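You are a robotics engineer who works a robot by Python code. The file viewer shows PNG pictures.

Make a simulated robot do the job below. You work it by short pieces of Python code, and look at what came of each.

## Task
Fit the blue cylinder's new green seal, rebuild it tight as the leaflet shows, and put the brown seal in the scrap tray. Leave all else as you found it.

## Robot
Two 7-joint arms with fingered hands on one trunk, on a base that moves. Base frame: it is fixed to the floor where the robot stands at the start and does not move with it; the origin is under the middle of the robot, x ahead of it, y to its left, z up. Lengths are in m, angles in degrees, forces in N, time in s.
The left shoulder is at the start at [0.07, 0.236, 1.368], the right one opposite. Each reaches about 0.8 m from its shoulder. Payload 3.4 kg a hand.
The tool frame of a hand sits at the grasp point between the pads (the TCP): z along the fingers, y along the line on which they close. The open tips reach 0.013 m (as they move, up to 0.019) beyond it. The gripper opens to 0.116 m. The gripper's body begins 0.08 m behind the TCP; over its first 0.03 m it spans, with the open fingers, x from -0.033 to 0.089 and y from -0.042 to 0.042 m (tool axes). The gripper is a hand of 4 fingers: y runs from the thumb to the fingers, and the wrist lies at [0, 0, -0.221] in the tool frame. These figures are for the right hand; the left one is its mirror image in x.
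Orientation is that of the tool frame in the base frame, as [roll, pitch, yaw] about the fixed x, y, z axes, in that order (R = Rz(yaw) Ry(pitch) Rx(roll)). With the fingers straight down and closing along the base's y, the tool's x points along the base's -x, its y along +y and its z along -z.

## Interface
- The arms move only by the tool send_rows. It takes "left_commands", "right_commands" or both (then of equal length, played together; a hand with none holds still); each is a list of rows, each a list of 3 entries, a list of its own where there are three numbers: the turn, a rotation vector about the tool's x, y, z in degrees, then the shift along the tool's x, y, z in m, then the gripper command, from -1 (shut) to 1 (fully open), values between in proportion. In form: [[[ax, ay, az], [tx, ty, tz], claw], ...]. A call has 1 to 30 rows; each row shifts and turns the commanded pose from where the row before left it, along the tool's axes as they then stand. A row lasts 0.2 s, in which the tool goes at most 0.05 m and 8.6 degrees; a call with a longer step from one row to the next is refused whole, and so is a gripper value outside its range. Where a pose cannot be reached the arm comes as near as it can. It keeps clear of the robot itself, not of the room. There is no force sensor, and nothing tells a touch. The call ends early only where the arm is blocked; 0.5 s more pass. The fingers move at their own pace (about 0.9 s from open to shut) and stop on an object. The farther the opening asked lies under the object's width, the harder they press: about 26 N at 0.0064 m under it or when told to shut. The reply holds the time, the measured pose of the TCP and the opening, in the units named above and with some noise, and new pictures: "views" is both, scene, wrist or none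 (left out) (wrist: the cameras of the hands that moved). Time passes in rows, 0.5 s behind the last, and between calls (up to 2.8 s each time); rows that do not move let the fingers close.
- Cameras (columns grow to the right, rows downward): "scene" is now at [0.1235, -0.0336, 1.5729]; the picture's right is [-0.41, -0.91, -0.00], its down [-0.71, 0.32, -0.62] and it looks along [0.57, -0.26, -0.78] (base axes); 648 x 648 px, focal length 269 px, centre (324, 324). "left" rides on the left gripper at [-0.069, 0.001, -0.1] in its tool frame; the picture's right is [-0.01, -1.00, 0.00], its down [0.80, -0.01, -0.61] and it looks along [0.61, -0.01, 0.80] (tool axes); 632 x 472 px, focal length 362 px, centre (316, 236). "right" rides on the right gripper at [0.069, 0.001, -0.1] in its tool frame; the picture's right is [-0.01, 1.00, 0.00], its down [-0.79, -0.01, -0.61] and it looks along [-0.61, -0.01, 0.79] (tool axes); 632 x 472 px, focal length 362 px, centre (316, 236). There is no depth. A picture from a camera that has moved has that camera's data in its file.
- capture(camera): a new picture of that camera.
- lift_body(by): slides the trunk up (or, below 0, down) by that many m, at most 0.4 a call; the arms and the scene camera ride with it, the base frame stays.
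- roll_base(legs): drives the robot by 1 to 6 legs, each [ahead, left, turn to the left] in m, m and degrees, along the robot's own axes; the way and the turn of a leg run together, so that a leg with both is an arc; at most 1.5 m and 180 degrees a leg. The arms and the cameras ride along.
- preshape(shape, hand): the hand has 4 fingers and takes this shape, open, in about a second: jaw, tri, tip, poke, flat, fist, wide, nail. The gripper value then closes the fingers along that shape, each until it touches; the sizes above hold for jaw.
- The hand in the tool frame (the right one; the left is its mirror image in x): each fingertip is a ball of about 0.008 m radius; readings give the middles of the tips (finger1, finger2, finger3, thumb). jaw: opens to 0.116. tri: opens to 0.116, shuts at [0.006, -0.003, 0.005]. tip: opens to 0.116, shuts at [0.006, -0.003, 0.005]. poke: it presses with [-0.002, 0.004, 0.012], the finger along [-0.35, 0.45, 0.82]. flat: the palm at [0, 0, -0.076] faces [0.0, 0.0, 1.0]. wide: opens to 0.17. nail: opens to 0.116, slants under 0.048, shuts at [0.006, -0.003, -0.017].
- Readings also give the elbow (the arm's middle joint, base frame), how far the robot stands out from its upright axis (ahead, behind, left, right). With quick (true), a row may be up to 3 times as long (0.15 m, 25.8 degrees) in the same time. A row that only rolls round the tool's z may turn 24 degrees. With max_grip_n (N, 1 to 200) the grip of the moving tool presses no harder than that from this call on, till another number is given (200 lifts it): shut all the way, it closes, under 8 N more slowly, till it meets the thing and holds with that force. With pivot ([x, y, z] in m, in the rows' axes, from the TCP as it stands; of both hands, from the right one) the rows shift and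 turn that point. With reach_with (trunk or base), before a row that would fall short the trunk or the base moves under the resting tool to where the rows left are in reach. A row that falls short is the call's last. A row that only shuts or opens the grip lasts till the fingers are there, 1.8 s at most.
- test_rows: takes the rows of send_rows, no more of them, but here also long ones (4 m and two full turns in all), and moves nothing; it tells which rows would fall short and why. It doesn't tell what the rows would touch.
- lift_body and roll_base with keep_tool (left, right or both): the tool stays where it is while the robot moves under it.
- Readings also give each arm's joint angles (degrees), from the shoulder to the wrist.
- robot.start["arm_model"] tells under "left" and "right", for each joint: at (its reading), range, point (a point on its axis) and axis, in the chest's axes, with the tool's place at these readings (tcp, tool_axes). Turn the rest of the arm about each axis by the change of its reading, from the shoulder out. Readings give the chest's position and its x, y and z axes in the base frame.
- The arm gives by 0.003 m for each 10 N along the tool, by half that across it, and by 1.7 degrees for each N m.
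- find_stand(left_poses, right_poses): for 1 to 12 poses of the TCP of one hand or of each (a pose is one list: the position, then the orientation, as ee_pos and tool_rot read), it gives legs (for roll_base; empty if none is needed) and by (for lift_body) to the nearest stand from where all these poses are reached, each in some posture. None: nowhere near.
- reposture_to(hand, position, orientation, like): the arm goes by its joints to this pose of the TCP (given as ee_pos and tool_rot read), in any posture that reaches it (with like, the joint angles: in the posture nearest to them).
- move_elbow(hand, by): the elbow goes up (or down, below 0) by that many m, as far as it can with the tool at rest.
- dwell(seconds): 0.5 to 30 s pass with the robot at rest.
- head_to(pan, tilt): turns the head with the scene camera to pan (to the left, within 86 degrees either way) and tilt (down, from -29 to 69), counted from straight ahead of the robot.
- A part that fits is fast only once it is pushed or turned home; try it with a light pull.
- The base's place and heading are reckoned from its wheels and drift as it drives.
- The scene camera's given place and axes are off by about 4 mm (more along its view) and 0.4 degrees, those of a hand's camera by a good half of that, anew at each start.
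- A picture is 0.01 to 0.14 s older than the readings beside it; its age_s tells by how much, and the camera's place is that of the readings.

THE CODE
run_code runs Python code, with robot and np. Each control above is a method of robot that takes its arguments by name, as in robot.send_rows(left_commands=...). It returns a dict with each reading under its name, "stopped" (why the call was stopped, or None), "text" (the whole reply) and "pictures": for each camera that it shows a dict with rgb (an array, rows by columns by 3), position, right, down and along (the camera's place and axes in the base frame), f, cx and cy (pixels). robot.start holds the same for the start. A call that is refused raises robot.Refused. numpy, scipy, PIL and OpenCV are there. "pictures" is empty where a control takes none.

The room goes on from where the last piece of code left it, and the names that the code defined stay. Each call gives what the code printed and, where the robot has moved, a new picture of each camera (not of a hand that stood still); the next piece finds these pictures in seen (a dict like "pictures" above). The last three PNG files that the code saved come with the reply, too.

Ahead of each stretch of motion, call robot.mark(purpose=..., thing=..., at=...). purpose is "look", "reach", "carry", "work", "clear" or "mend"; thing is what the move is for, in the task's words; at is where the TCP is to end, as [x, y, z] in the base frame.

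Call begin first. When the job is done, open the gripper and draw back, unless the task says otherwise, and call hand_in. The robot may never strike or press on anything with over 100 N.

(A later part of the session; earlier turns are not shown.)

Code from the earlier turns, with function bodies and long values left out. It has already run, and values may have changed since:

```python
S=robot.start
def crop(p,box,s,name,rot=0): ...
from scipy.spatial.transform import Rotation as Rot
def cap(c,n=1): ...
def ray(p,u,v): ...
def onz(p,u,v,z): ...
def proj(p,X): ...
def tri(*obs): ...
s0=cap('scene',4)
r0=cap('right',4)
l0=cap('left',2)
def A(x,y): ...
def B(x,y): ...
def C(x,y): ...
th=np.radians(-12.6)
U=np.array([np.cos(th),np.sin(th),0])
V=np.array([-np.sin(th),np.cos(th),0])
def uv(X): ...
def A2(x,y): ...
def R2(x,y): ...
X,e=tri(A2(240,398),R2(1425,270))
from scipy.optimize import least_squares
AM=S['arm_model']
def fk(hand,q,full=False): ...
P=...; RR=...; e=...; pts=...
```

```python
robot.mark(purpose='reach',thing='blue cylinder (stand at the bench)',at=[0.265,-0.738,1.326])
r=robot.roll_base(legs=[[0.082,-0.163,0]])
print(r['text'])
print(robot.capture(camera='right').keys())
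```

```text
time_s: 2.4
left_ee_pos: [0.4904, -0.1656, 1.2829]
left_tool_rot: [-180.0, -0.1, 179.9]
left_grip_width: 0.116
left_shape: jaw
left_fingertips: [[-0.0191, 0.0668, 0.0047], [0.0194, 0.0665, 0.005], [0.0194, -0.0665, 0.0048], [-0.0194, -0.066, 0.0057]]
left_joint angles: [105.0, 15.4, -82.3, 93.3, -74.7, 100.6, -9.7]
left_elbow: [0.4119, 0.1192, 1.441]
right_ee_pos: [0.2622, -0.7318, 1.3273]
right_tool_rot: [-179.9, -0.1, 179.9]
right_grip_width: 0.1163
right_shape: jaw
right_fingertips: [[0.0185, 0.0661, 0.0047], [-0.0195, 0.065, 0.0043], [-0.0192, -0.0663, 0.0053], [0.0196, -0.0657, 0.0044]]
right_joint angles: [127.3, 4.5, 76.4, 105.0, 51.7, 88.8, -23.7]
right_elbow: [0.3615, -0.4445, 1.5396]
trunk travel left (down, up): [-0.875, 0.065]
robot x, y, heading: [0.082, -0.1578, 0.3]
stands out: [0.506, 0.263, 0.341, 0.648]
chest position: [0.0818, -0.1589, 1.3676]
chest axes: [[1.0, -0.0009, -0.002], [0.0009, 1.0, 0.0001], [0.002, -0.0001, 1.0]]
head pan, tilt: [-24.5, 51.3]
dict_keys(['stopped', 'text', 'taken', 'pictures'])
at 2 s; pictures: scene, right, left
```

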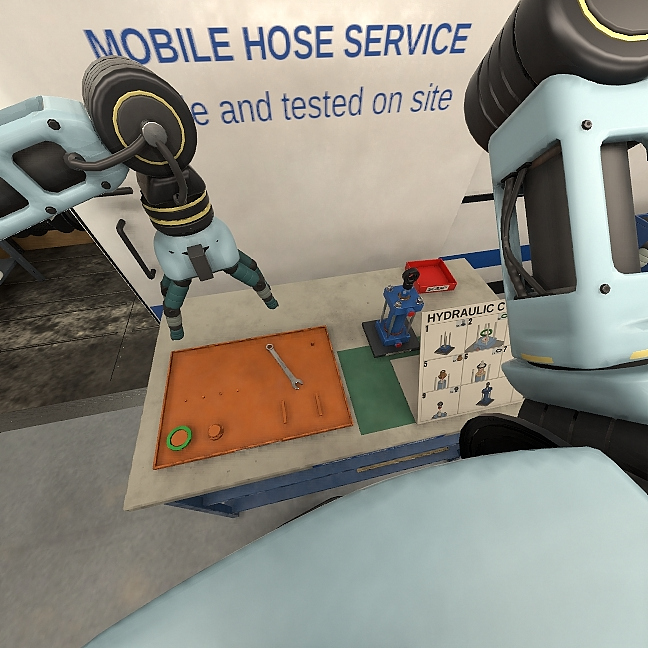

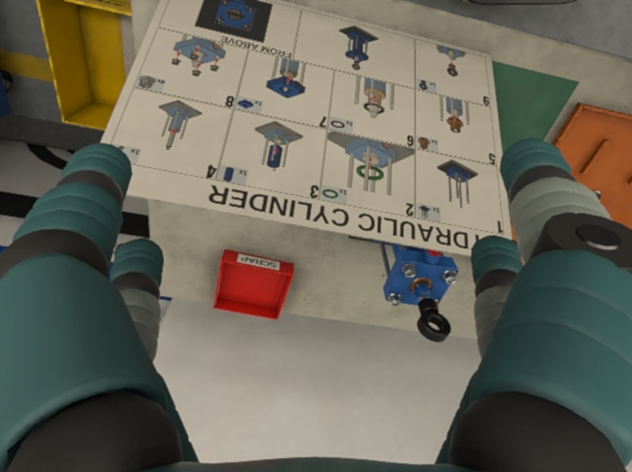

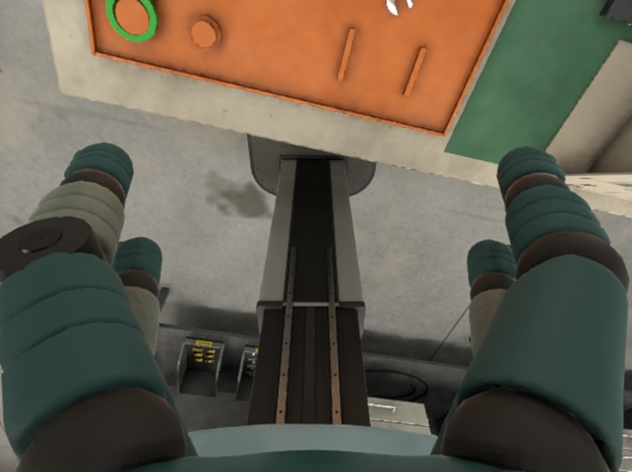

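```python
s1=cap('scene',4); r1=cap('right',6); l1=cap('left',3)
src=np.float32([[505,256],[95,190],[175,-30],[492,55]])
crop(r1,(90,0,320,230),6,'a.png',180)
crop(r1,(290,10,520,260),6,'b.png',180)
crop(r1,(340,220,490,350),9,'c.png',180)
print(r1['position'],r1['along'])
```

```text
[ 0.1917 -0.7297  1.4275] [ 0.6052 -0.0051 -0.796 ]
at 2 s; pictures: a.png, b.png, c.png
```

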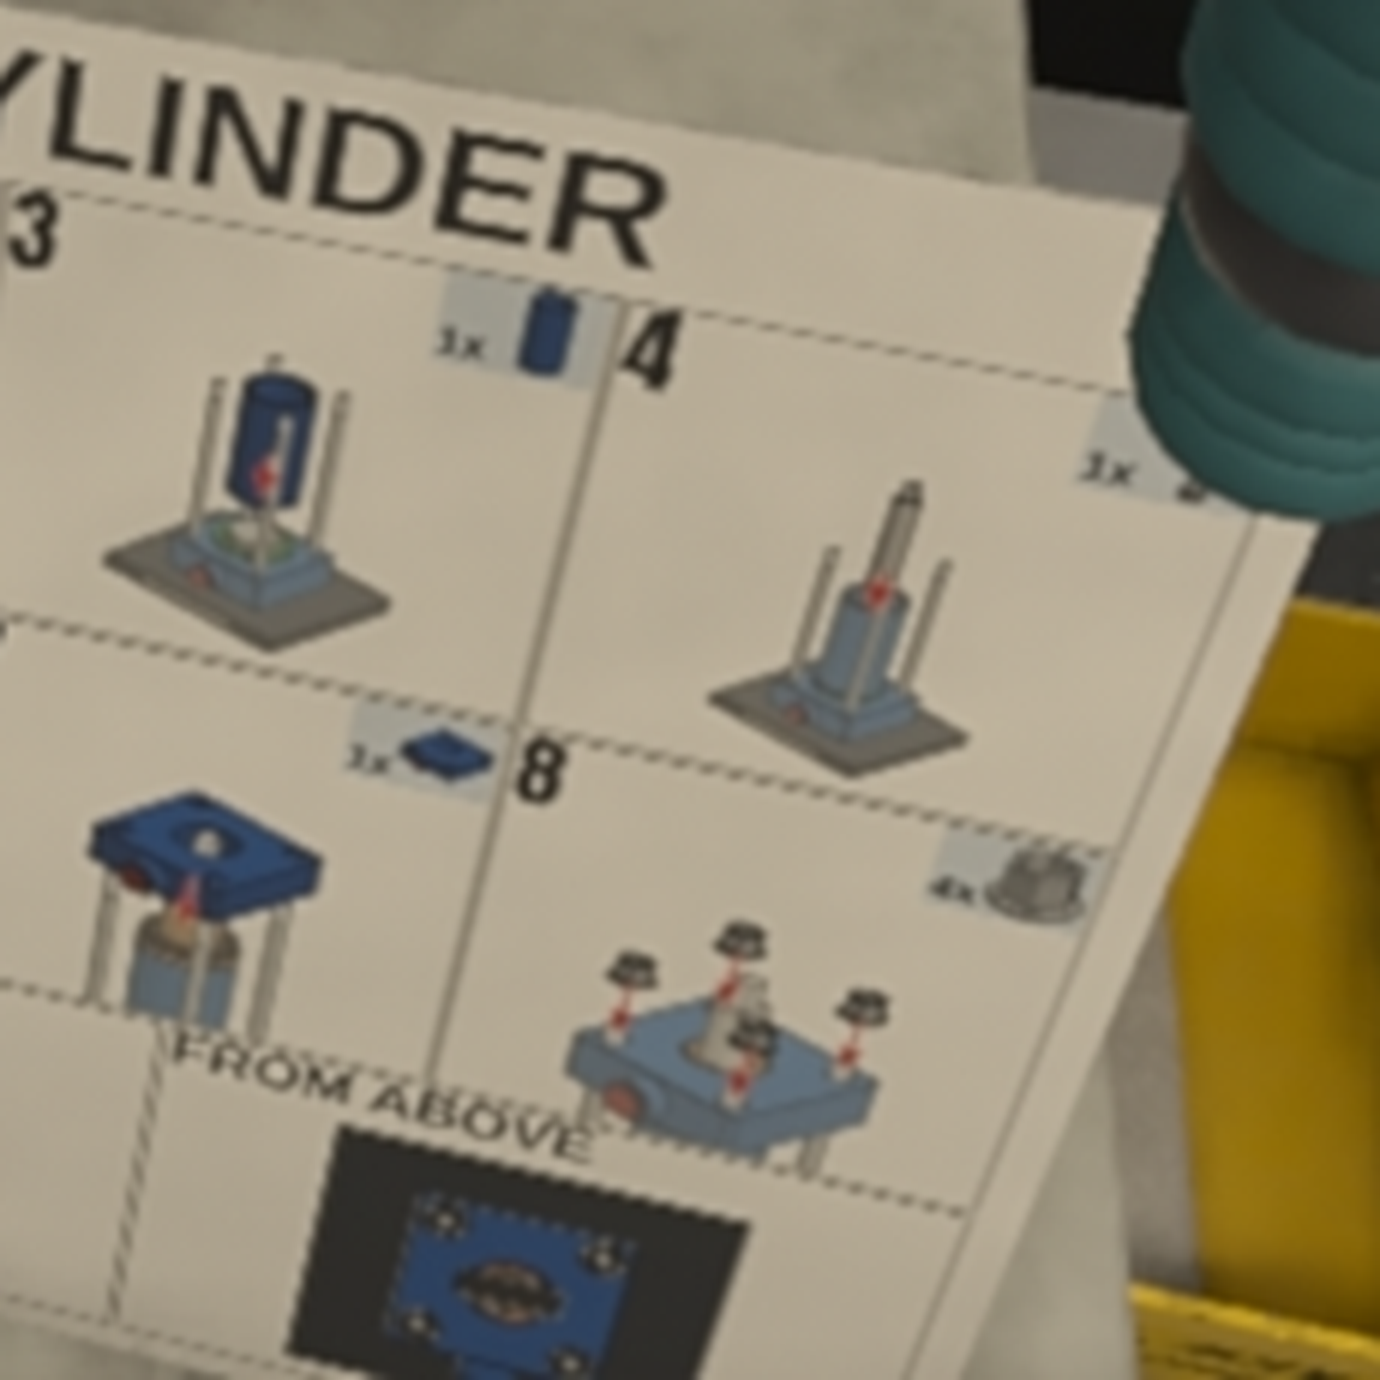

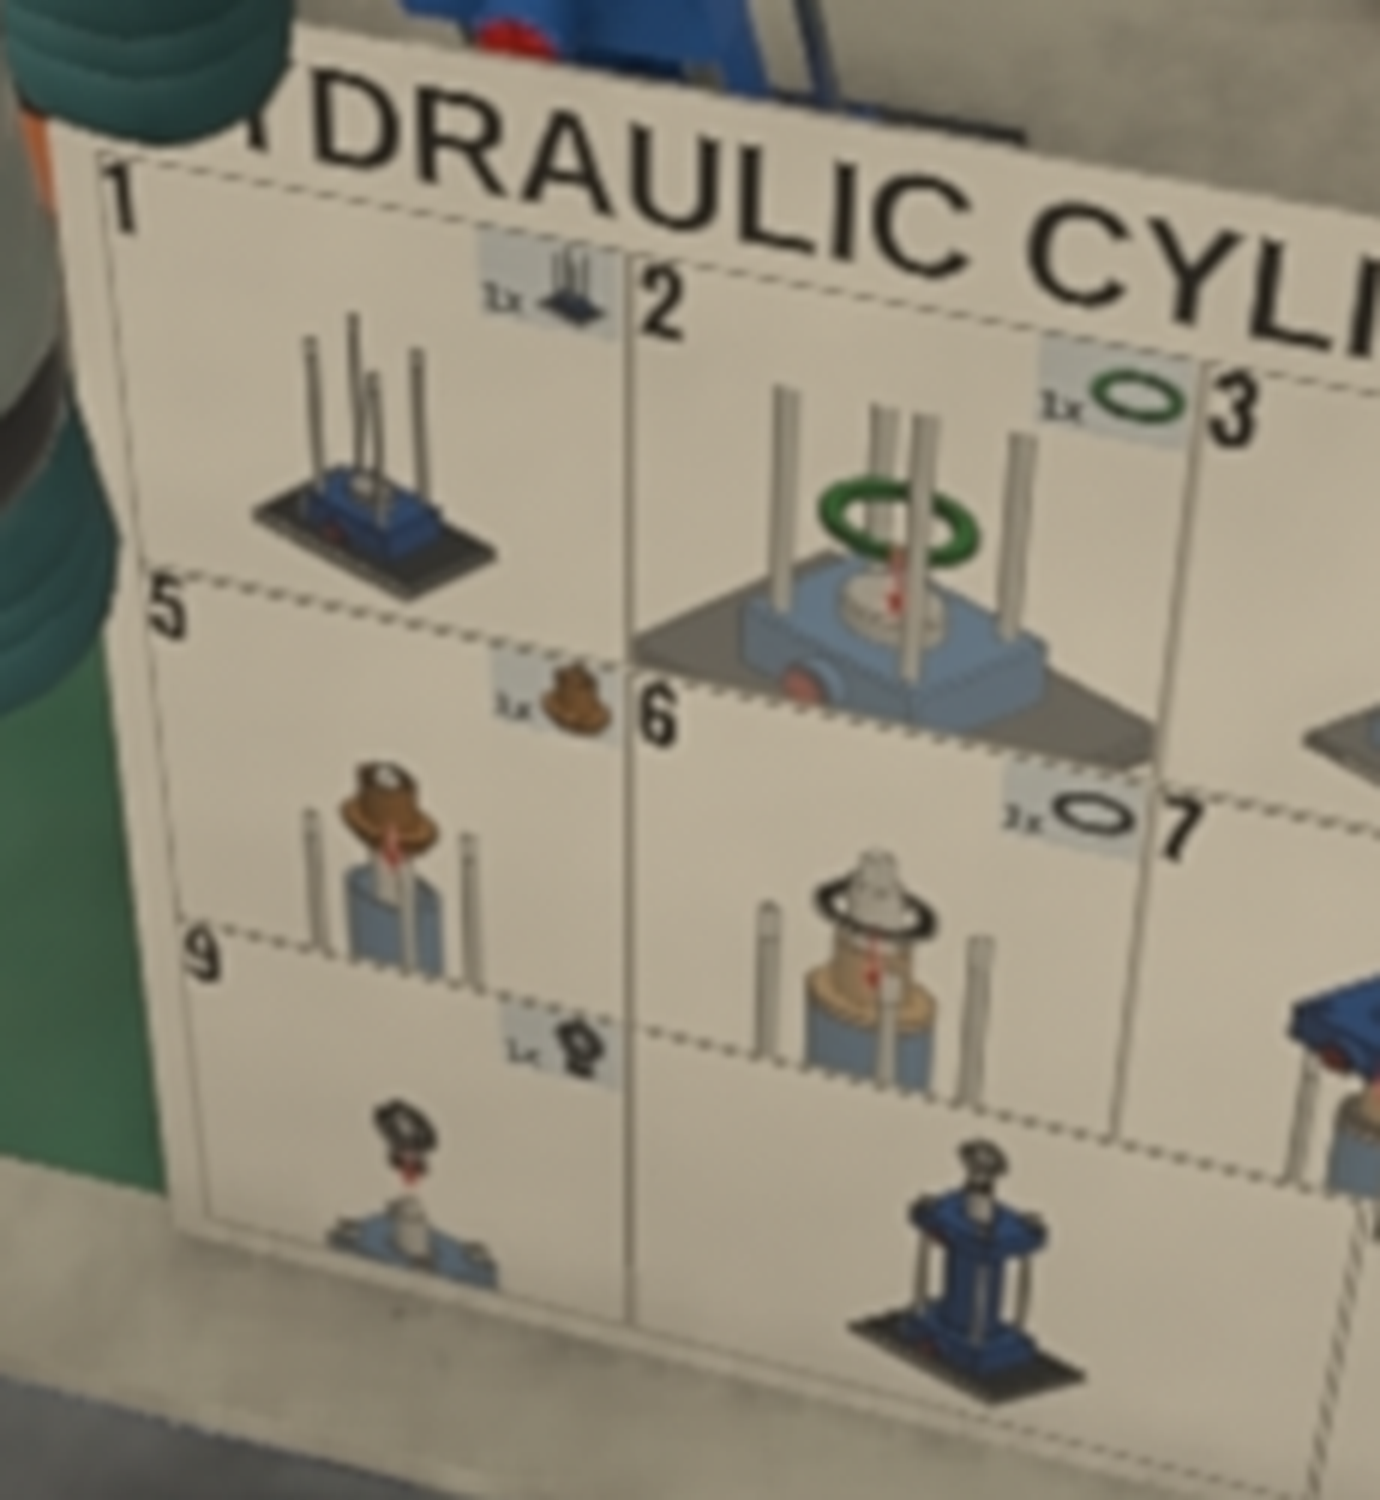

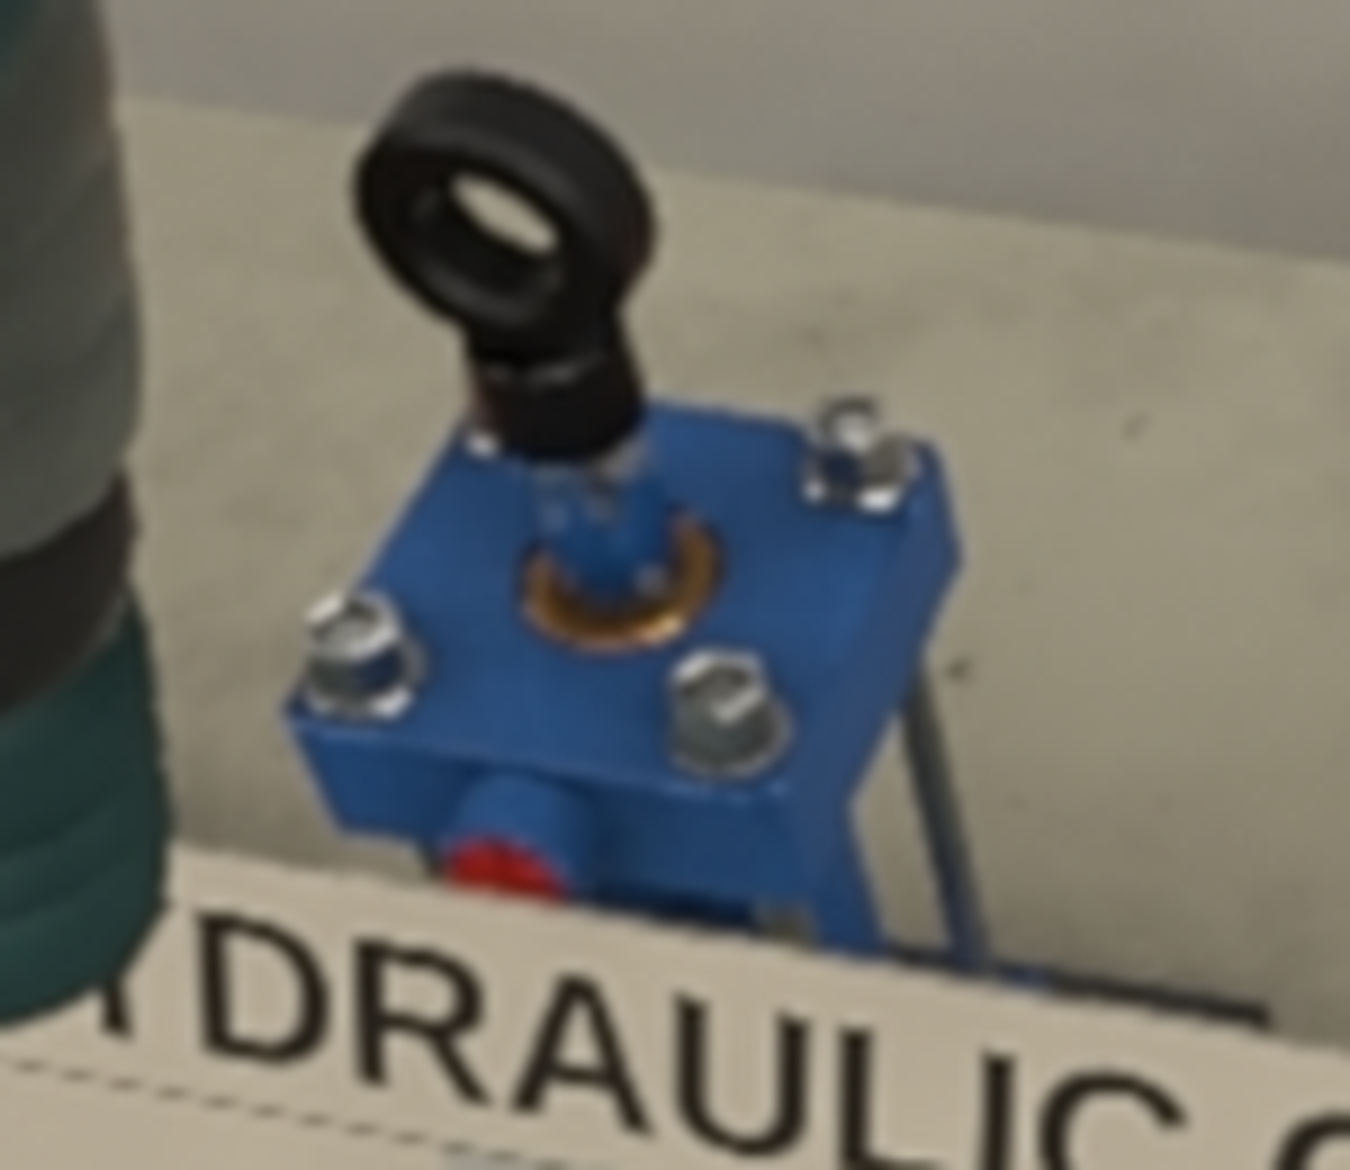

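```python
ps=[robot.capture(camera='right')['pictures']['right'] for i in range(8)]
for p in ps: print(p['position'],p['along'],p['right'],p['age_s'])
print(np.std([p['rgb'].astype(float) for p in ps],0).mean())
def RofRPY(a): return Rot.from_euler('xyz',a,degrees=True).as_matrix()
for nm,rr,pp in(('start',S,r0),('now',r,r1)):
    R=RofRPY(rr['right_tool_rot']);P=np.array(rr['right_ee_pos'])
    print(R.T@(pp['position']-P),R.T@pp['right'],R.T@pp['down'],R.T@pp['along'])
```

```text
[ 0.1917 -0.7297  1.4275] [ 0.6052 -0.0051 -0.796 ] [0.0104 1.     0.0015] 0.045
[ 0.1917 -0.7297  1.4275] [ 0.6052 -0.0051 -0.796 ] [0.0104 1.     0.0015] 0.045
[ 0.1917 -0.7297  1.4275] [ 0.6052 -0.0051 -0.796 ] [0.0104 1.     0.0015] 0.045
[ 0.1917 -0.7297  1.4275] [ 0.6052 -0.0051 -0.796 ] [0.0104 1.     0.0015] 0.045
[ 0.1917 -0.7297  1.4275] [ 0.6052 -0.0051 -0.796 ] [0.0104 1.     0.0015] 0.045
[ 0.1917 -0.7297  1.4275] [ 0.6052 -0.0051 -0.796 ] [0.0104 1.     0.0015] 0.045
[ 0.1917 -0.7297  1.4275] [ 0.6052 -0.0051 -0.796 ] [0.0104 1.     0.0015] 0.045
[ 0.1917 -0.7297  1.4275] [ 0.6052 -0.0051 -0.796 ] [0.0104 1.     0.0015] 0.045
3.666253686995468
[ 0.0706  0.0011 -0.0998] [-0.0076  1.     -0.0021] [-0.7947 -0.0073 -0.607 ] [-0.607  -0.0029  0.7946]
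[ 0.0707  0.0018 -0.1001] [-0.0087  1.     -0.0033] [-0.7949 -0.0089 -0.6067] [-0.6066 -0.0027  0.7949]
at 2 s; pictures: none, as the robot has not moved
```

```python
from scipy.spatial.transform import Slerp
import time,pickle
R0=np.diag([-1.,1,-1]); Z=np.array([0,0,1.])
def Rz(a): return Rot.from_euler('z',a,degrees=True).as_matrix()
def Rax(ax,a): ax=np.array(ax,float); return Rot.from_rotvec(ax/np.linalg.norm(ax)*np.radians(a)).as_matrix()
TH=-12.6
def W(u,v,z): return U*u+V*v+Z*z
def Rb(psi,tilt=0,toward=None):
    "fingers down, yawed psi from bench axes; tilt: fingers lean toward bench azimuth `toward`"
    R=Rz(TH+psi)@R0
    if tilt:
        d=Rz(TH+toward)@np.array([1.,0,0]); R=Rax(np.cross(-Z,d),tilt)@R
    return R
CMD={h:[np.array(r[h+'_ee_pos']),RofRPY(r[h+'_tool_rot'])] for h in('left','right')}
GR={'left':1.0,'right':1.0}
LOG=[]; last=r
def g_of(w): return float(np.clip(w/0.116*2-1,-1,1))
def path_poses(P0,R0_,wps,v=0.035,w=7.5,wz=20,ease=True,n=None,blend=0.0):
    "wps: list of (P,R); returns list of poses sampled along the path, with eased ends"
    Ps=[np.array(P0)]+[np.array(p,float) for p,_ in wps]; Rs=[R0_]+[R for _,R in wps]
    L=[0]
    for i in range(1,len(Ps)):
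        rv=np.degrees(Rot.from_matrix(Rs[i-1].T@Rs[i]).as_rotvec())
        d=np.linalg.norm(Ps[i]-Ps[i-1])
        L.append(L[-1]+max(d/v,np.linalg.norm(rv)/w,1e-6))
    T=L[-1]
    if n is None: n=max(1,int(np.ceil(T+(1.5 if ease and T>2 else 0))))
    wt=np.ones(n)
    if ease and n>=4: wt[0]=wt[-1]=0.45; wt[1]=wt[-2]=0.85
    s=np.cumsum(wt)/wt.sum()*T
    sl=Slerp(L,Rot.from_matrix(np.array(Rs)))
    out=[]
    for x in s:
        x=min(x,T)
        if blend>0 and x<T:
            b=min(blend,x,T-x); xs=np.linspace(x-b,x+b,9)
        else: xs=np.array([x])
        P=np.array([np.interp(xs,L,[p[k] for p in Ps]).mean() for k in range(3)])
        out.append((P,sl([x]).as_matrix()[0]))
    return out
def rows_of(P,R,poses,grips):
    rows=[]
    for (p,Rn),g in zip(poses,grips):
        rv=np.degrees(Rot.from_matrix(R.T@Rn).as_rotvec()); t=R.T@(p-P)
        rows.append([[float(x) for x in rv],[float(x) for x in t],float(g)]); P,R=p,Rn
    return rows
def meas(h,r=None):
    r=r or last; return np.array(r[h+'_ee_pos']),RofRPY(r[h+'_tool_rot'])
def report(h,r=None):
    r=r or last; P,R=meas(h,r)
    print(h,'uvz',uv(P),'err mm',np.round(uv(P-CMD[h][0])*1000,1),'rot err',np.round(np.degrees(Rot.from_matrix(R@CMD[h][1].T).as_rotvec()),2),'w',r[h+'_grip_width'],'q',r[h+'_joint angles'],'chest z',r['chest position'][2],'STOP:' +str(r['stopped']) if r['stopped'] else '')
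def send(plan,views='none',test=False,quiet=False,**kw):
    "plan: {hand:(poses,grips)}"
    global last
    n=max(len(p[0]) for p in plan.values()); args={}
    for h,(poses,grips) in plan.items():
        poses=list(poses)+[poses[-1]]*(n-len(poses))
        if np.isscalar(grips): grips=[grips]*n
        grips=list(grips)+[grips[-1]]*(n-len(grips)); plan[h]=(poses,grips)
        args[h+'_commands']=rows_of(*CMD[h],poses,grips)
    if test:
        t=robot.test_rows(**args); print(t['text']); return t
    for i in range(0,n,30):
        r=robot.send_rows(**{k:v[i:i+30] for k,v in args.items()},views=views,**kw); last=r
        for h,(poses,grips) in plan.items():
            j=min(i+30,n)-1; CMD[h]=[poses[j][0].copy(),poses[j][1].copy()]; GR[h]=grips[j]
        LOG.append(({h:(CMD[h][0].copy(),CMD[h][1].copy()) for h in CMD},{k:v for k,v in r.items() if k!='pictures'}))
        if r['stopped']:
            print('STOPPED',r['text']); break
    if not quiet:
        for h in plan: report(h)
    return r
def go(wps,h='right',g=None,test=False,views='none',quiet=False,kw={},**pk):
    poses=path_poses(*CMD[h],wps,**pk)
    g=GR[h] if g is None else g
    return send({h:(poses,g)},views=views,test=test,quiet=quiet,**kw)
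print(uv(CMD['right'][0]),uv(CMD['left'][0]))
LP=(W(0.57,0.17,1.25),Rb(90,25,-80))
RP1=(W(0.60,-0.53,1.275),Rb(45))
pl=path_poses(*CMD['left'],[LP]); pr=path_poses(*CMD['right'],[RP1],n=len(pl))
print(len(pl))
send({'left':(pl,1),'right':(pr,1)},test=True)
```

```text
[ 0.4155 -0.657   1.3273] [ 0.5147 -0.0546  1.2829]
13
every row is in reach
left fingertips at the last pose, as now bent (base frame): [[0.532, 0.07, 1.233], [0.524, 0.036, 1.249], [0.653, 0.01, 1.259], [0.661, 0.043, 1.243]]
right fingertips at the last pose, as now bent (base frame): [[0.418, -0.601, 1.27], [0.45, -0.581, 1.27], [0.52, -0.692, 1.27], [0.488, -0.713, 1.27]]
at 2 s; pictures: scene
```

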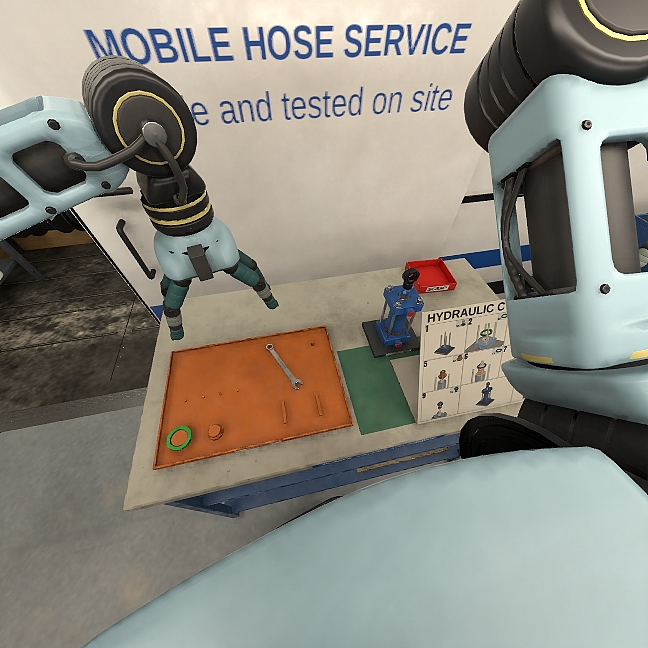

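```python
robot.mark(purpose='reach',thing='rod eye of the blue cylinder',at=RP1[0].tolist())
send({'left':(pl,1),'right':(pr,1)})
r2=cap('right',5); l2=cap('left',4); s2=cap('scene',3)
crop(r2,(200,60,440,300),6,'a.png',180)
for h,p in(('right',r2),('left',l2)):
    P,R=meas(h); print(R.T@(p['position']-P),R.T@p['right'],R.T@p['along'])
    P,R=CMD[h]; print(R.T@(p['position']-P),R.T@p['right'],R.T@p['along'])
```

```text
left uvz [0.5687 0.1683 1.2487] err mm [-1.3 -1.7 -1.3] rot err [ 0.1  0.  -0. ] w 0.116 q [93.4, 53.6, -80.3, 88.6, -67.6, 88.4, 24.9] chest z 1.3687 
right uvz [ 0.5977 -0.5281  1.275 ] err mm [-2.3  1.9  0. ] rot err [ 0.2   0.25 -0.  ] w 0.1163 q [118.1, -15.0, 95.9, 97.4, 62.7, 88.5, -23.2] chest z 1.3687 
[ 0.0699  0.0008 -0.1013] [-0.0079  0.9999  0.0028] [-0.6054 -0.007   0.7959]
[ 0.07    0.0032 -0.1014] [-0.0079  0.9999 -0.0024] [-0.604  -0.0029  0.797 ]
[-0.0703  0.     -0.0995] [-0.0118 -0.9999 -0.0018] [ 0.6068 -0.0085  0.7948]
[-0.0691  0.0014 -0.0978] [-0.0118 -0.9999 -0.0013] [ 0.6054 -0.0082  0.7958]
at 6 s; pictures: scene, right, left, a.png
```

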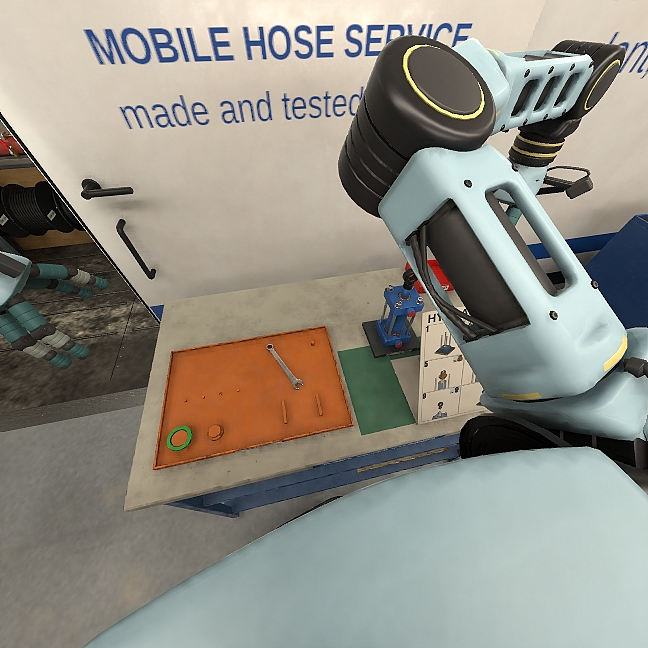

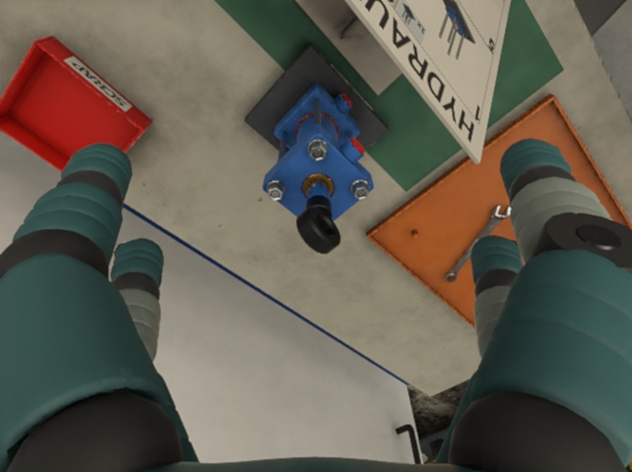

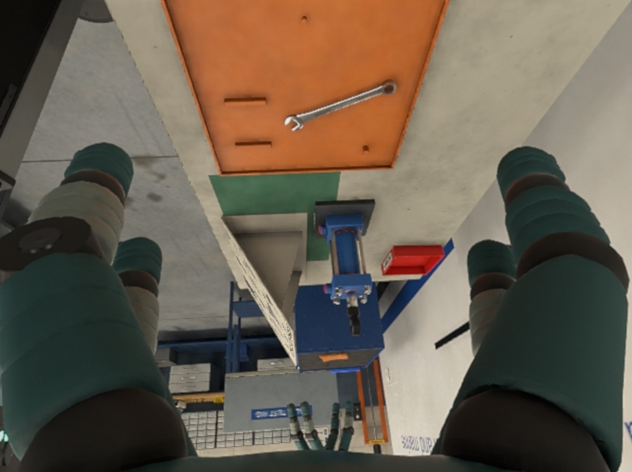

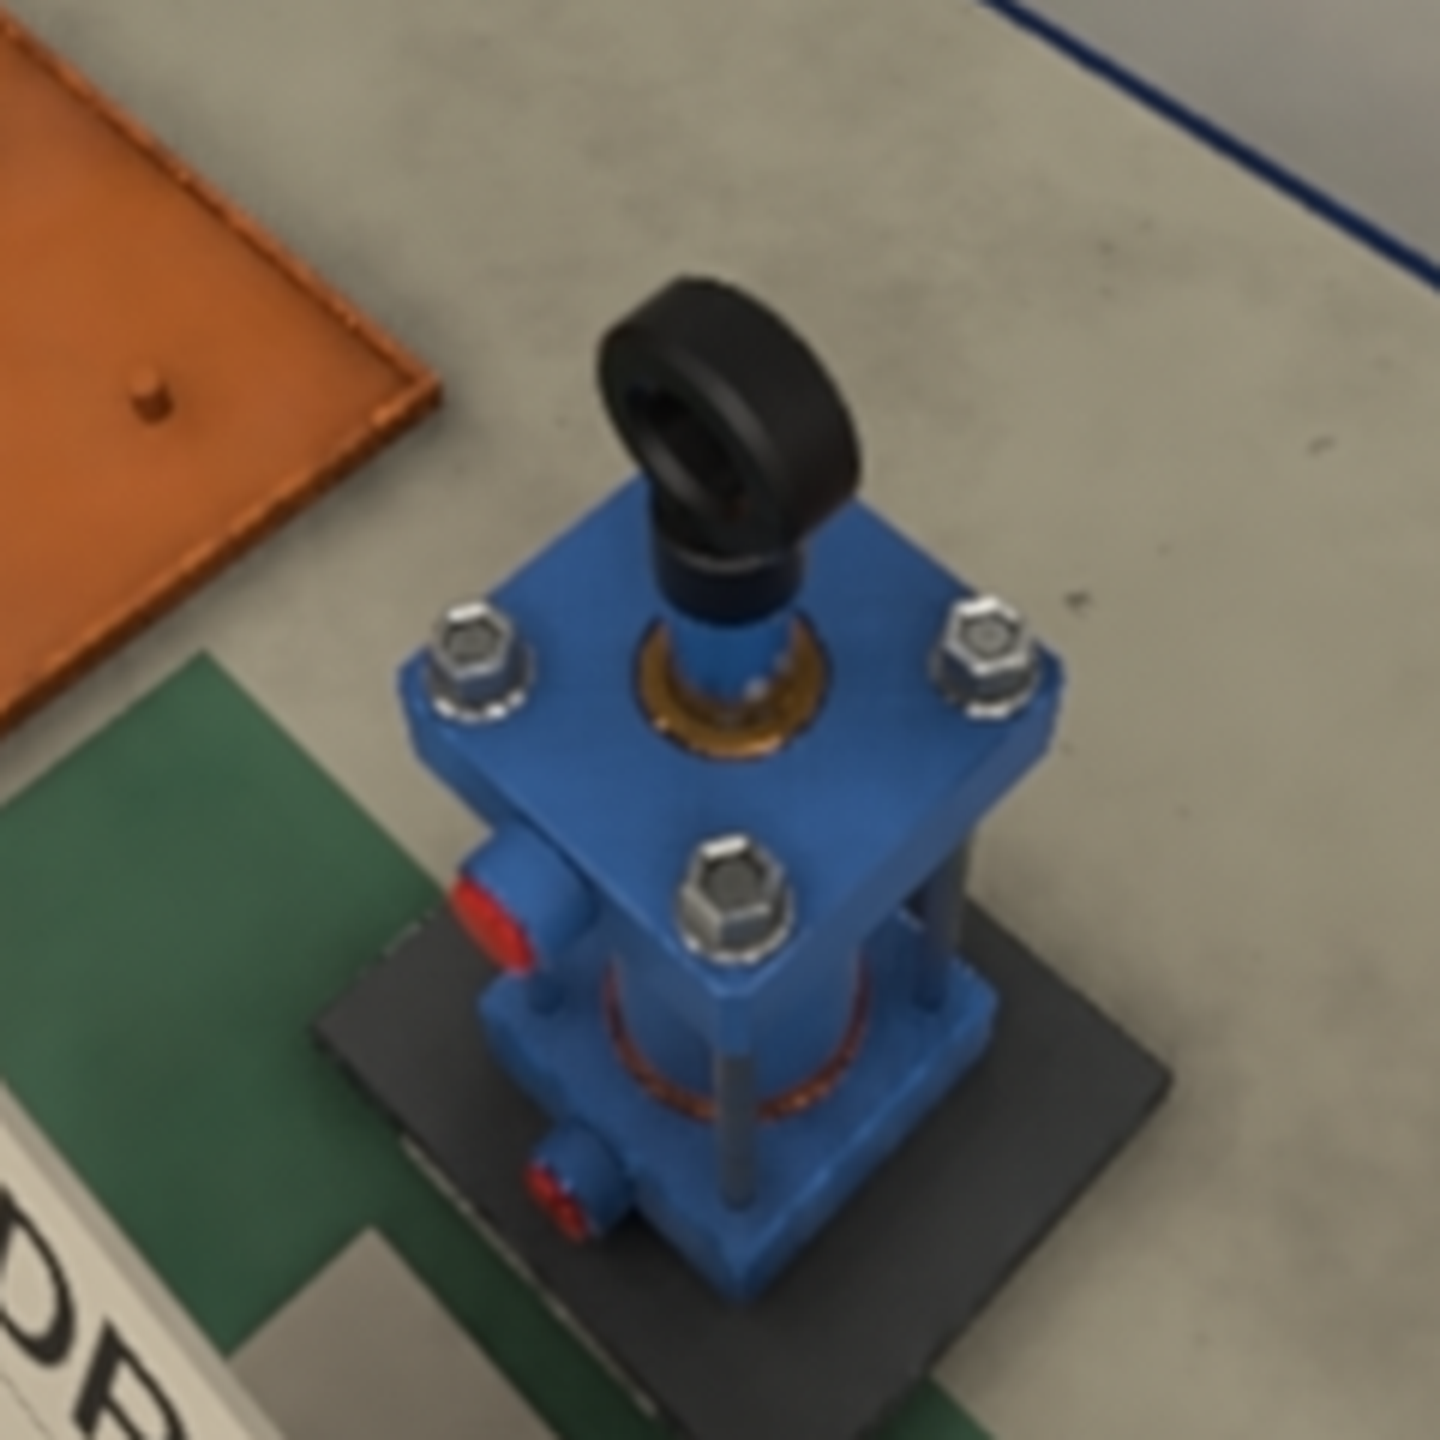

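```python
def chest():
    return np.array(last['chest position']),np.array(last['chest axes']).T
def fkw(h,q,dz=0):
    c,Rc=chest(); P,R,pts=fk(h,q,True); c=c+Z*dz
    return c+Rc@P,Rc@R,c+pts@Rc.T
def ik(h,P,R,q0,dz=0,wq=0.002):
    rg=np.array(AM[h]['range']); q0=np.clip(q0,rg[:,0]+1.01,rg[:,1]-1.01)
    def f(q):
        p,Rr,_=fkw(h,q,dz)
        return np.r_[(p-P)*1000,np.degrees(Rot.from_matrix(Rr@R.T).as_rotvec())*3,(q-q0)*wq]
    s=least_squares(f,q0,bounds=(rg[:,0]+1,rg[:,1]-1))
    return s.x,np.linalg.norm(s.fun[:6])
print(fkw('right',last['right_joint angles'])[0],last['right_ee_pos'],last['right_elbow'])
qn=np.array([95,40,-80,70,-70,90,0.])
for nm,P,R in[('above',W(.68,-.45,1.275),Rb(90)),('eye',W(.68,-.45,1.135),Rb(90)),('nutBR',W(.71,-.48,1.07),Rb(90)),('peg',W(.70,-.2,0.94),Rb(90)),('span',W(.65,-.107,0.90),Rb(90)),('boss',W(.495,.075,0.90),Rb(90)),('mat',W(.5,-.33,0.90),Rb(90)),('high',W(.68,-.45,1.33),Rb(90))]:
    for q0 in(qn,np.array(last['right_joint angles'])):
        q,e=ik('right',P,R,q0); print(nm,q.round(0),round(e,1),uv(fkw('right',q)[2][3]))
```

```text
[ 0.4653 -0.6451  1.2776] [0.4681, -0.6458, 1.275] [0.3896, -0.3527, 1.4958]
above [103.  67. -84.  81. -88. 108.  27.] 0.0 [ 0.411  -0.5574  1.4015]
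above [118. -18. 105.  81.  63.  89. -48.] 0.0 [ 0.4561 -0.2433  1.4883]
eye [ 88.  71. -90.  87. -90.  88.  28.] 0.0 [ 0.3996 -0.5691  1.366 ]
eye [106. -18. 112.  87.  74.  74. -52.] 0.0 [ 0.4752 -0.2368  1.4311]
nutBR [ 83.  65. -94.  72. -90.  79.  19.] 0.0 [ 0.4194 -0.5515  1.3493]
nutBR [ 96.  -7. 114.  72.  76.  70. -49.] 0.0 [ 0.4985 -0.2829  1.3881]
peg [ 72.  25. -99.  58. -96.  67.  48.] 0.0 [ 0.4914 -0.3862  1.2831]
peg [ 91. -22. 146.  55.  50.  49.  -4.] 4.5 [ 0.4673 -0.2086  1.3487]
span [  67.   11. -101.   53.  -99.   64.   58.] 0.0 [ 0.4825 -0.3222  1.2577]
span [ 73. -22. 146.  22.  33.  61.  23.] 22.6 [ 0.4486 -0.2129  1.2688]
boss [  63.  -18. -107.   43. -103.   67.   81.] 0.0 [ 0.4224 -0.193   1.2474]
boss [ 57. -22. 146.   3.  54.  66.  21.] 116.1 [ 0.4143 -0.2206  1.2086]
mat [  56.   66. -100.  114. -123.   59.   70.] 0.0 [ 0.3917 -0.5603  1.2893]
mat [ 93. -22. 146. 108. 105.  46. -78.] 34.0 [ 0.468  -0.2085  1.3607]
high [112.  63. -87.  75. -86. 114.  26.] 0.0 [ 0.4189 -0.5448  1.426 ]
high [122. -16. 102.  75.  60.  96. -45.] 0.0 [ 0.4504 -0.2545  1.5069]
at 6 s; pictures: none, as the robot has not moved
```

```python
qa=np.array(last['right_joint angles'])
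for zt in(1.27,1.25):
  PT=W(.68,-.45,zt); qb,e=ik('right',PT,Rb(90),np.array([103,67,-84,81,-88,108,27.]))
  for s in np.linspace(0,1,11):
    P,R,pts=fkw('right',qa+(qb-qa)*s); print(round(s,1),uv(P),'z axis',uv(R[:,2]).round(2),'elbow',uv(pts[3]).round(2))
  print()
```

```text
0.0 [ 0.5948 -0.5281  1.2776] z axis [-0. -0. -1.] elbow [ 0.46 -0.26  1.49]
0.1 [ 0.4867 -0.6293  1.3584] z axis [-0.22 -0.21 -0.95] elbow [ 0.47 -0.29  1.5 ]
0.2 [ 0.359  -0.6615  1.4537] z axis [-0.5  -0.28 -0.82] elbow [ 0.48 -0.33  1.5 ]
0.3 [ 0.2497 -0.6172  1.5524] z axis [-0.75 -0.15 -0.64] elbow [ 0.48 -0.36  1.49]
0.4 [ 0.1951 -0.5116  1.6368] z axis [-0.87  0.13 -0.47] elbow [ 0.48 -0.39  1.49]
0.5 [ 0.2161 -0.3794  1.687 ] z axis [-0.81  0.47 -0.37] elbow [ 0.47 -0.42  1.48]
0.6 [ 0.3086 -0.2646  1.6868] z axis [-0.56  0.73 -0.38] elbow [ 0.47 -0.45  1.47]
0.7 [ 0.4437 -0.206   1.6303] z axis [-0.25  0.82 -0.51] elbow [ 0.46 -0.48  1.45]
0.8 [ 0.5769 -0.2237  1.5261] z axis [ 0.02  0.7  -0.72] elbow [ 0.45 -0.51  1.44]
0.9 [ 0.6647 -0.3134  1.3962] z axis [ 0.11  0.39 -0.92] elbow [ 0.43 -0.53  1.42]
1.0 [ 0.68 -0.45  1.27] z axis [ 0. -0. -1.] elbow [ 0.41 -0.56  1.4 ]

0.0 [ 0.5948 -0.5281  1.2776] z axis [-0. -0. -1.] elbow [ 0.46 -0.26  1.49]
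0.1 [ 0.4852 -0.6308  1.3577] z axis [-0.22 -0.22 -0.95] elbow [ 0.47 -0.29  1.5 ]
0.2 [ 0.3562 -0.6631  1.4534] z axis [-0.5  -0.28 -0.82] elbow [ 0.48 -0.33  1.5 ]
0.3 [ 0.2466 -0.6177  1.5533] z axis [-0.76 -0.15 -0.63] elbow [ 0.48 -0.36  1.49]
0.4 [ 0.1934 -0.51    1.6388] z axis [-0.88  0.13 -0.45] elbow [ 0.48 -0.4   1.49]
0.5 [ 0.217  -0.3756  1.6888] z axis [-0.81  0.47 -0.34] elbow [ 0.47 -0.42  1.48]
0.6 [ 0.3127 -0.2596  1.6863] z axis [-0.57  0.74 -0.36] elbow [ 0.47 -0.45  1.46]
0.7 [ 0.4499 -0.2008  1.6255] z axis [-0.24  0.83 -0.5 ] elbow [ 0.46 -0.48  1.45]
0.8 [ 0.5833 -0.2196  1.5157] z axis [ 0.02  0.7  -0.71] elbow [ 0.45 -0.51  1.43]
0.9 [ 0.6689 -0.3113  1.3803] z axis [ 0.11  0.39 -0.91] elbow [ 0.43 -0.54  1.41]
1.0 [ 0.68 -0.45  1.25] z axis [ 0. -0. -1.] elbow [ 0.41 -0.56  1.39]
at 6 s; pictures: none, as the robot has not moved
```

```python
PT=W(.68,-.45,1.265); RT=Rb(90)
qb,e=ik('right',PT,RT,np.array([103,67,-84,81,-88,108,27.]))
robot.mark(purpose='reach',thing='rod eye of the blue cylinder',at=PT.tolist())
try:
    r=robot.reposture_to(hand='right',position=PT.tolist(),orientation=Rot.from_matrix(RT).as_euler('xyz',degrees=True).tolist(),like=qb.tolist())
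    last=r; CMD['right']=[PT.copy(),RT.copy()]; print(r['text']); report('right')
    LOG.append(({h:(CMD[h][0].copy(),CMD[h][1].copy()) for h in CMD},{k:v for k,v in r.items() if k!='pictures'}))
except robot.Refused as ex: print('refused',ex)
```

```text
refused it found no way there; nothing moved
at 6 s; pictures: scene
```

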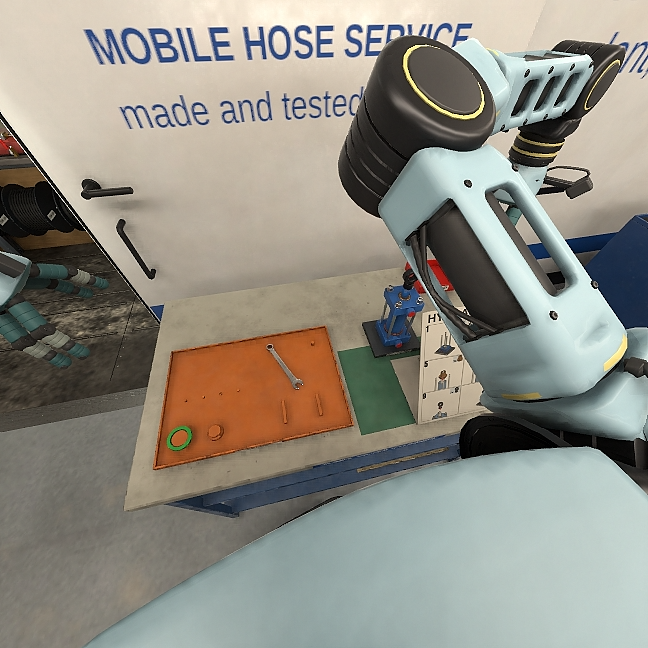

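```python
def dev(qa,qb,dz=0):
    Ps=np.array([fkw('right',qa+(qb-qa)*s,dz)[0] for s in np.linspace(0,1,21)])
    a,b=Ps[0],Ps[-1]; t=np.clip((Ps-a)@(b-a)/((b-a)@(b-a)),0,1)
    return np.linalg.norm(Ps-(a+t[:,None]*(b-a)),axis=1).max(), Ps[:,2].min()-min(a[2],b[2])
for tilt in(20,30,40,50):
  for u_ in(.68,.75):
    for q3 in(-15,-30,-50):
        P=W(u_,-.45,1.27);R=Rb(70,tilt,-10)
        def f(q):
            p,Rr,_=fkw('right',q)
            return np.r_[(p-P)*1000,np.degrees(Rot.from_matrix(Rr@R.T).as_rotvec())*3,(q[2]-q3)]
        rg=np.array(AM['right']['range'])
        s=least_squares(f,[70,15,q3,80,q3,100,0],bounds=(rg[:,0]+1,rg[:,1]-1))
        print(tilt,u_,q3,s.x.round(0),round(np.linalg.norm(s.fun),1),np.round(dev(qa,s.x),3),uv(fkw('right',s.x)[2][3]).round(2))
```

```text
20 0.68 -15 [  46.   65.  -15.  105. -116.  112.   50.] 0.0 [0.458 0.   ] [ 0.39 -0.57  1.3 ]
20 0.68 -30 [  55.   73.  -30.  105. -108.  104.   53.] 0.0 [0.495 0.   ] [ 0.38 -0.58  1.34]
20 0.68 -50 [  72.   78.  -50.  105. -103.   98.   55.] 0.0 [0.536 0.   ] [ 0.37 -0.59  1.36]
20 0.75 -15 [  57.   47.  -16.   85. -136.  114.   36.] 0.7 [0.462 0.   ] [ 0.45 -0.5   1.29]
20 0.75 -30 [  63.   56.  -30.   85. -124.  107.   42.] 0.0 [0.493 0.   ] [ 0.43 -0.53  1.32]
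20 0.75 -50 [  75.   63.  -50.   85. -112.  100.   46.] 0.0 [0.538 0.   ] [ 0.42 -0.55  1.35]
30 0.68 -15 [  37.   78.  -15.  115. -113.   95.   57.] 0.0 [0.483 0.   ] [ 0.35 -0.6   1.34]
30 0.68 -30 [  49.   83.  -30.  115. -109.   90.   58.] 0.0 [0.514 0.   ] [ 0.34 -0.6   1.36]
30 0.68 -50 [  68.   85.  -50.  115. -107.   88.   59.] 0.0 [0.55 0.  ] [ 0.34 -0.6   1.37]
30 0.75 -15 [  48.   55.  -15.   97. -133.  104.   42.] 0.0 [0.467 0.   ] [ 0.42 -0.53  1.28]
30 0.75 -30 [  56.   64.  -30.   97. -123.   97.   48.] 0.0 [0.503 0.   ] [ 0.41 -0.56  1.32]
30 0.75 -50 [  71.   71.  -50.   97. -115.   90.   51.] 0.0 [0.548 0.   ] [ 0.39 -0.57  1.35]
40 0.68 -15 [  25.   99.  -15.  124. -111.   70.   68.] 0.0 [0.521 0.   ] [ 0.3  -0.61  1.41]
40 0.68 -30 [  42.   94.  -30.  124. -113.   75.   66.] 0.0 [0.534 0.   ] [ 0.31 -0.61  1.39]
40 0.68 -50 [  63.   93.  -50.  124. -114.   77.   66.] 0.0 [0.562 0.   ] [ 0.31 -0.61  1.38]
40 0.75 -15 [  39.   64.  -15.  107. -132.   91.   50.] 0.0 [0.478 0.   ] [ 0.38 -0.57  1.29]
40 0.75 -30 [  49.   73.  -30.  107. -125.   85.   55.] 0.0 [0.515 0.   ] [ 0.37 -0.58  1.33]
40 0.75 -50 [  65.   78.  -50.  107. -120.   80.   58.] 0.0 [0.558 0.   ] [ 0.37 -0.59  1.35]
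50 0.68 -15 [  10.  131.  -18.  131. -120.   39.   97.] 3.0 [ 0.571 -0.002] [ 0.28 -0.56  1.54]
50 0.68 -30 [  34.  106.  -30.  131. -123.   60.   80.] 0.0 [0.552 0.   ] [ 0.28 -0.61  1.43]
50 0.68 -50 [  57.  100.  -50.  131. -125.   66.   75.] 0.0 [0.571 0.   ] [ 0.28 -0.62  1.4 ]
50 0.75 -15 [  30.   75.  -15.  115. -134.   77.   60.] 0.0 [0.491 0.   ] [ 0.35 -0.59  1.31]
50 0.75 -30 [  41.   81.  -30.  115. -131.   72.   64.] 0.0 [0.525 0.   ] [ 0.35 -0.6   1.34]
50 0.75 -50 [  59.   84.  -50.  115. -129.   70.   67.] 0.0 [0.565 0.   ] [ 0.34 -0.6   1.36]
at 6 s; pictures: none, as the robot has not moved
```

```python
c0,Rc0=chest(); print(uv(c0),np.degrees(np.arctan2(Rc0[1,0],Rc0[0,0])))
def trial(u0,v0,phi,dz=0):
    global chest
    old=chest
    chest=lambda:(W(u0,v0,1.368+dz),Rz(TH+phi))
    out=[]
    ql=np.array([95,40,-80,70,-70,90,0.])
    for nm,P,R in[('above',W(.68,-.45,1.3),Rb(90)),('nutBR',W(.71,-.48,1.07),Rb(90)),('spBR',W(.73,-.53,1.07),Rb(90)),('peg',W(.70,-.2,0.94),Rb(90)),('span',W(.65,-.107,0.90),Rb(90)),('boss',W(.495,.075,0.90),Rb(90)),('p1',W(.593,.156,0.90),Rb(90)),('p2',W(.593,.11,0.90),Rb(90)),('seal',W(.68,-.45,.925),Rb(90,50,-90)),('sealhi',W(.68,-.45,1.12),Rb(90,50,-90)),('green',W(.496,.159,.91),Rb(180,50,0)),('scrap',W(.88,-.66,.93),Rb(150,50,-30))]:
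        q,e=ik('left',P,R,ql); print(nm,q.round(0),round(e,1),uv(fkw('left',q)[2][3]).round(2))
    for nm,P,R in[('obs',W(.58,-.68,1.22),Rb(65)),('obs2',W(.60,-.70,1.22),Rb(65,15,65)),('obs3',W(.66,-.72,1.18),Rb(80,20,30))]:
        q,e=ik('right',P,R,np.array(last['right_joint angles'])); print(nm,q.round(0),round(e,1),uv(fkw('right',q)[2][3]).round(2))
    chest=old
trial(.115,-.50,-12); print(); trial(.115,-.50,-12,-.12)
```

```text
[ 0.1167 -0.1362  1.3687] -0.051566187638906434
above [108.  29. -90.  70. -78. 103.  55.] 0.0 [ 0.49 -0.23  1.45]
nutBR [ 85.  22. -97.  61. -90.  80.  52.] 0.0 [ 0.5  -0.26  1.34]
spBR [ 84.   6. -97.  38. -87.  81.  45.] 0.0 [ 0.5  -0.34  1.34]
peg [ 70.  53. -98.  64. -90.  63.  23.] 0.0 [ 0.44 -0.12  1.3 ]
span [  63.   64. -100.   65.  -86.   54.   13.] 0.0 [ 0.4  -0.08  1.3 ]
boss [  60.   89. -114.   69.  -65.   41.  -19.] 0.0 [ 0.31 -0.02  1.34]
p1 [ 45.  60. -87.  11. -57.  56. -45.] 26.2 [ 0.39 -0.09  1.25]
p2 [ 45.  57. -75.  11. -70.  62. -41.] 5.4 [ 0.4  -0.1   1.25]
seal [ 48.  37. -74.  53. -52.  52.  -6.] 0.0 [ 0.43 -0.18  1.22]
sealhi [ 71.  57. -82.  86. -54.  54.  22.] 0.0 [ 0.44 -0.11  1.31]
green [  10.   80. -103.   48.   78.   52.  -48.] 0.0 [ 0.29 -0.02  1.29]
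scrap [  61.  -10.  -96.   11. -127.   10.  125.] 71.9 [ 0.44 -0.4   1.24]
obs [ 98. -21. 146.   3.  37. 114.  32.] 75.6 [ 0.4  -0.72  1.38]
obs2 [120. -22. 146.  55.  59.  93.  -3.] 66.2 [ 0.38 -0.71  1.48]
obs3 [116. -22. 146.  54.  62.  76. -22.] 55.4 [ 0.39 -0.71  1.46]

above [122.  17. -95.  46. -70. 114.  44.] 0.0 [ 0.47 -0.28  1.39]
nutBR [ 97.  23. -93.  63. -84.  92.  52.] 0.0 [ 0.5  -0.26  1.28]
spBR [ 96.   7. -94.  41. -83.  92.  46.] 0.0 [ 0.5  -0.33  1.28]
peg [ 82.  63. -94.  78. -91.  78.  28.] 0.0 [ 0.42 -0.09  1.22]
span [ 77.  77. -97.  82. -91.  70.  18.] 0.0 [ 0.37 -0.05  1.22]
boss [  77.  107. -104.   86.  -84.   64.  -11.] 0.0 [ 0.23 -0.01  1.25]
p1 [ 63.  66. -86.  11. -72.  75. -45.] 1.6 [ 0.4  -0.07  1.19]
p2 [ 71.  82. -98.  49. -74.  69. -24.] 0.0 [ 0.34 -0.03  1.22]
seal [ 62.  52. -81.  78. -53.  50.  12.] 0.0 [ 0.44 -0.12  1.16]
sealhi [ 84.  59. -79.  90. -54.  63.  34.] 0.0 [ 0.44 -0.1   1.24]
green [ 112.  134. -125.   76.  -50.   38.   18.] 0.0 [ 0.13 -0.04  1.17]
scrap [  70.  -11.  -81.   11. -120.   21.  105.] 26.3 [ 0.46 -0.41  1.16]
obs [121. -22. 146.  23.  44. 114.  23.] 61.5 [ 0.38 -0.71  1.36]
obs2 [132. -22. 146.  50.  55. 103.   5.] 49.3 [ 0.35 -0.7   1.4 ]
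obs3 [128. -22. 146.  50.  57.  87. -14.] 44.4 [ 0.36 -0.7   1.39]
at 6 s; pictures: none, as the robot has not moved
```

```python
robot.mark(purpose='reach',thing='blue cylinder (stand for the left arm)',at=W(.655,-.41,1.25).tolist())
r=robot.roll_base(legs=[[-0.083,-0.354,0],[0,0,-24.6]])
last=r; print(r['text'])
for h in('left','right'): CMD[h]=list(meas(h)); print(uv(CMD[h][0]))
print(uv(chest()[0]))
l3=cap('left',5); s3=cap('scene',3)
```

```text
time_s: 10.1
left_ee_pos: [0.5467, -0.5434, 1.249]
left_tool_rot: [-175.4, -24.7, -128.1]
left_grip_width: 0.116
left_shape: jaw
left_fingertips: [[-0.0191, 0.0668, 0.0047], [0.0194, 0.0665, 0.005], [0.0194, -0.0665, 0.0048], [-0.0194, -0.066, 0.0057]]
left_joint angles: [93.4, 53.7, -80.3, 88.6, -67.6, 88.4, 24.8]
left_elbow: [0.4124, -0.2181, 1.3875]
right_ee_pos: [0.1455, -1.1154, 1.2773]
right_tool_rot: [179.7, -0.2, -172.1]
right_grip_width: 0.1163
right_shape: jaw
right_fingertips: [[0.0185, 0.0661, 0.0047], [-0.0195, 0.065, 0.0043], [-0.0192, -0.0663, 0.0053], [0.0196, -0.0657, 0.0044]]
right_joint angles: [118.2, -15.1, 95.9, 97.6, 62.8, 88.4, -23.3]
right_elbow: [0.2013, -0.8159, 1.4953]
trunk travel left (down, up): [-0.875, 0.065]
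robot x, y, heading: [-0.0027, -0.5152, -24.8]
stands out: [0.592, 0.263, 0.509, 0.564]
chest position: [0.0014, -0.5113, 1.3677]
chest axes: [[0.9079, -0.4191, -0.0028], [0.4191, 0.9079, -0.0011], [0.0031, -0.0001, 1.0]]
head pan, tilt: [-24.5, 51.3]
[ 0.6521 -0.4111  1.249 ]
[ 0.3853 -1.0568  1.2773]
[ 0.1129 -0.4987  1.3677]
at 10 s; pictures: scene, right, left
```

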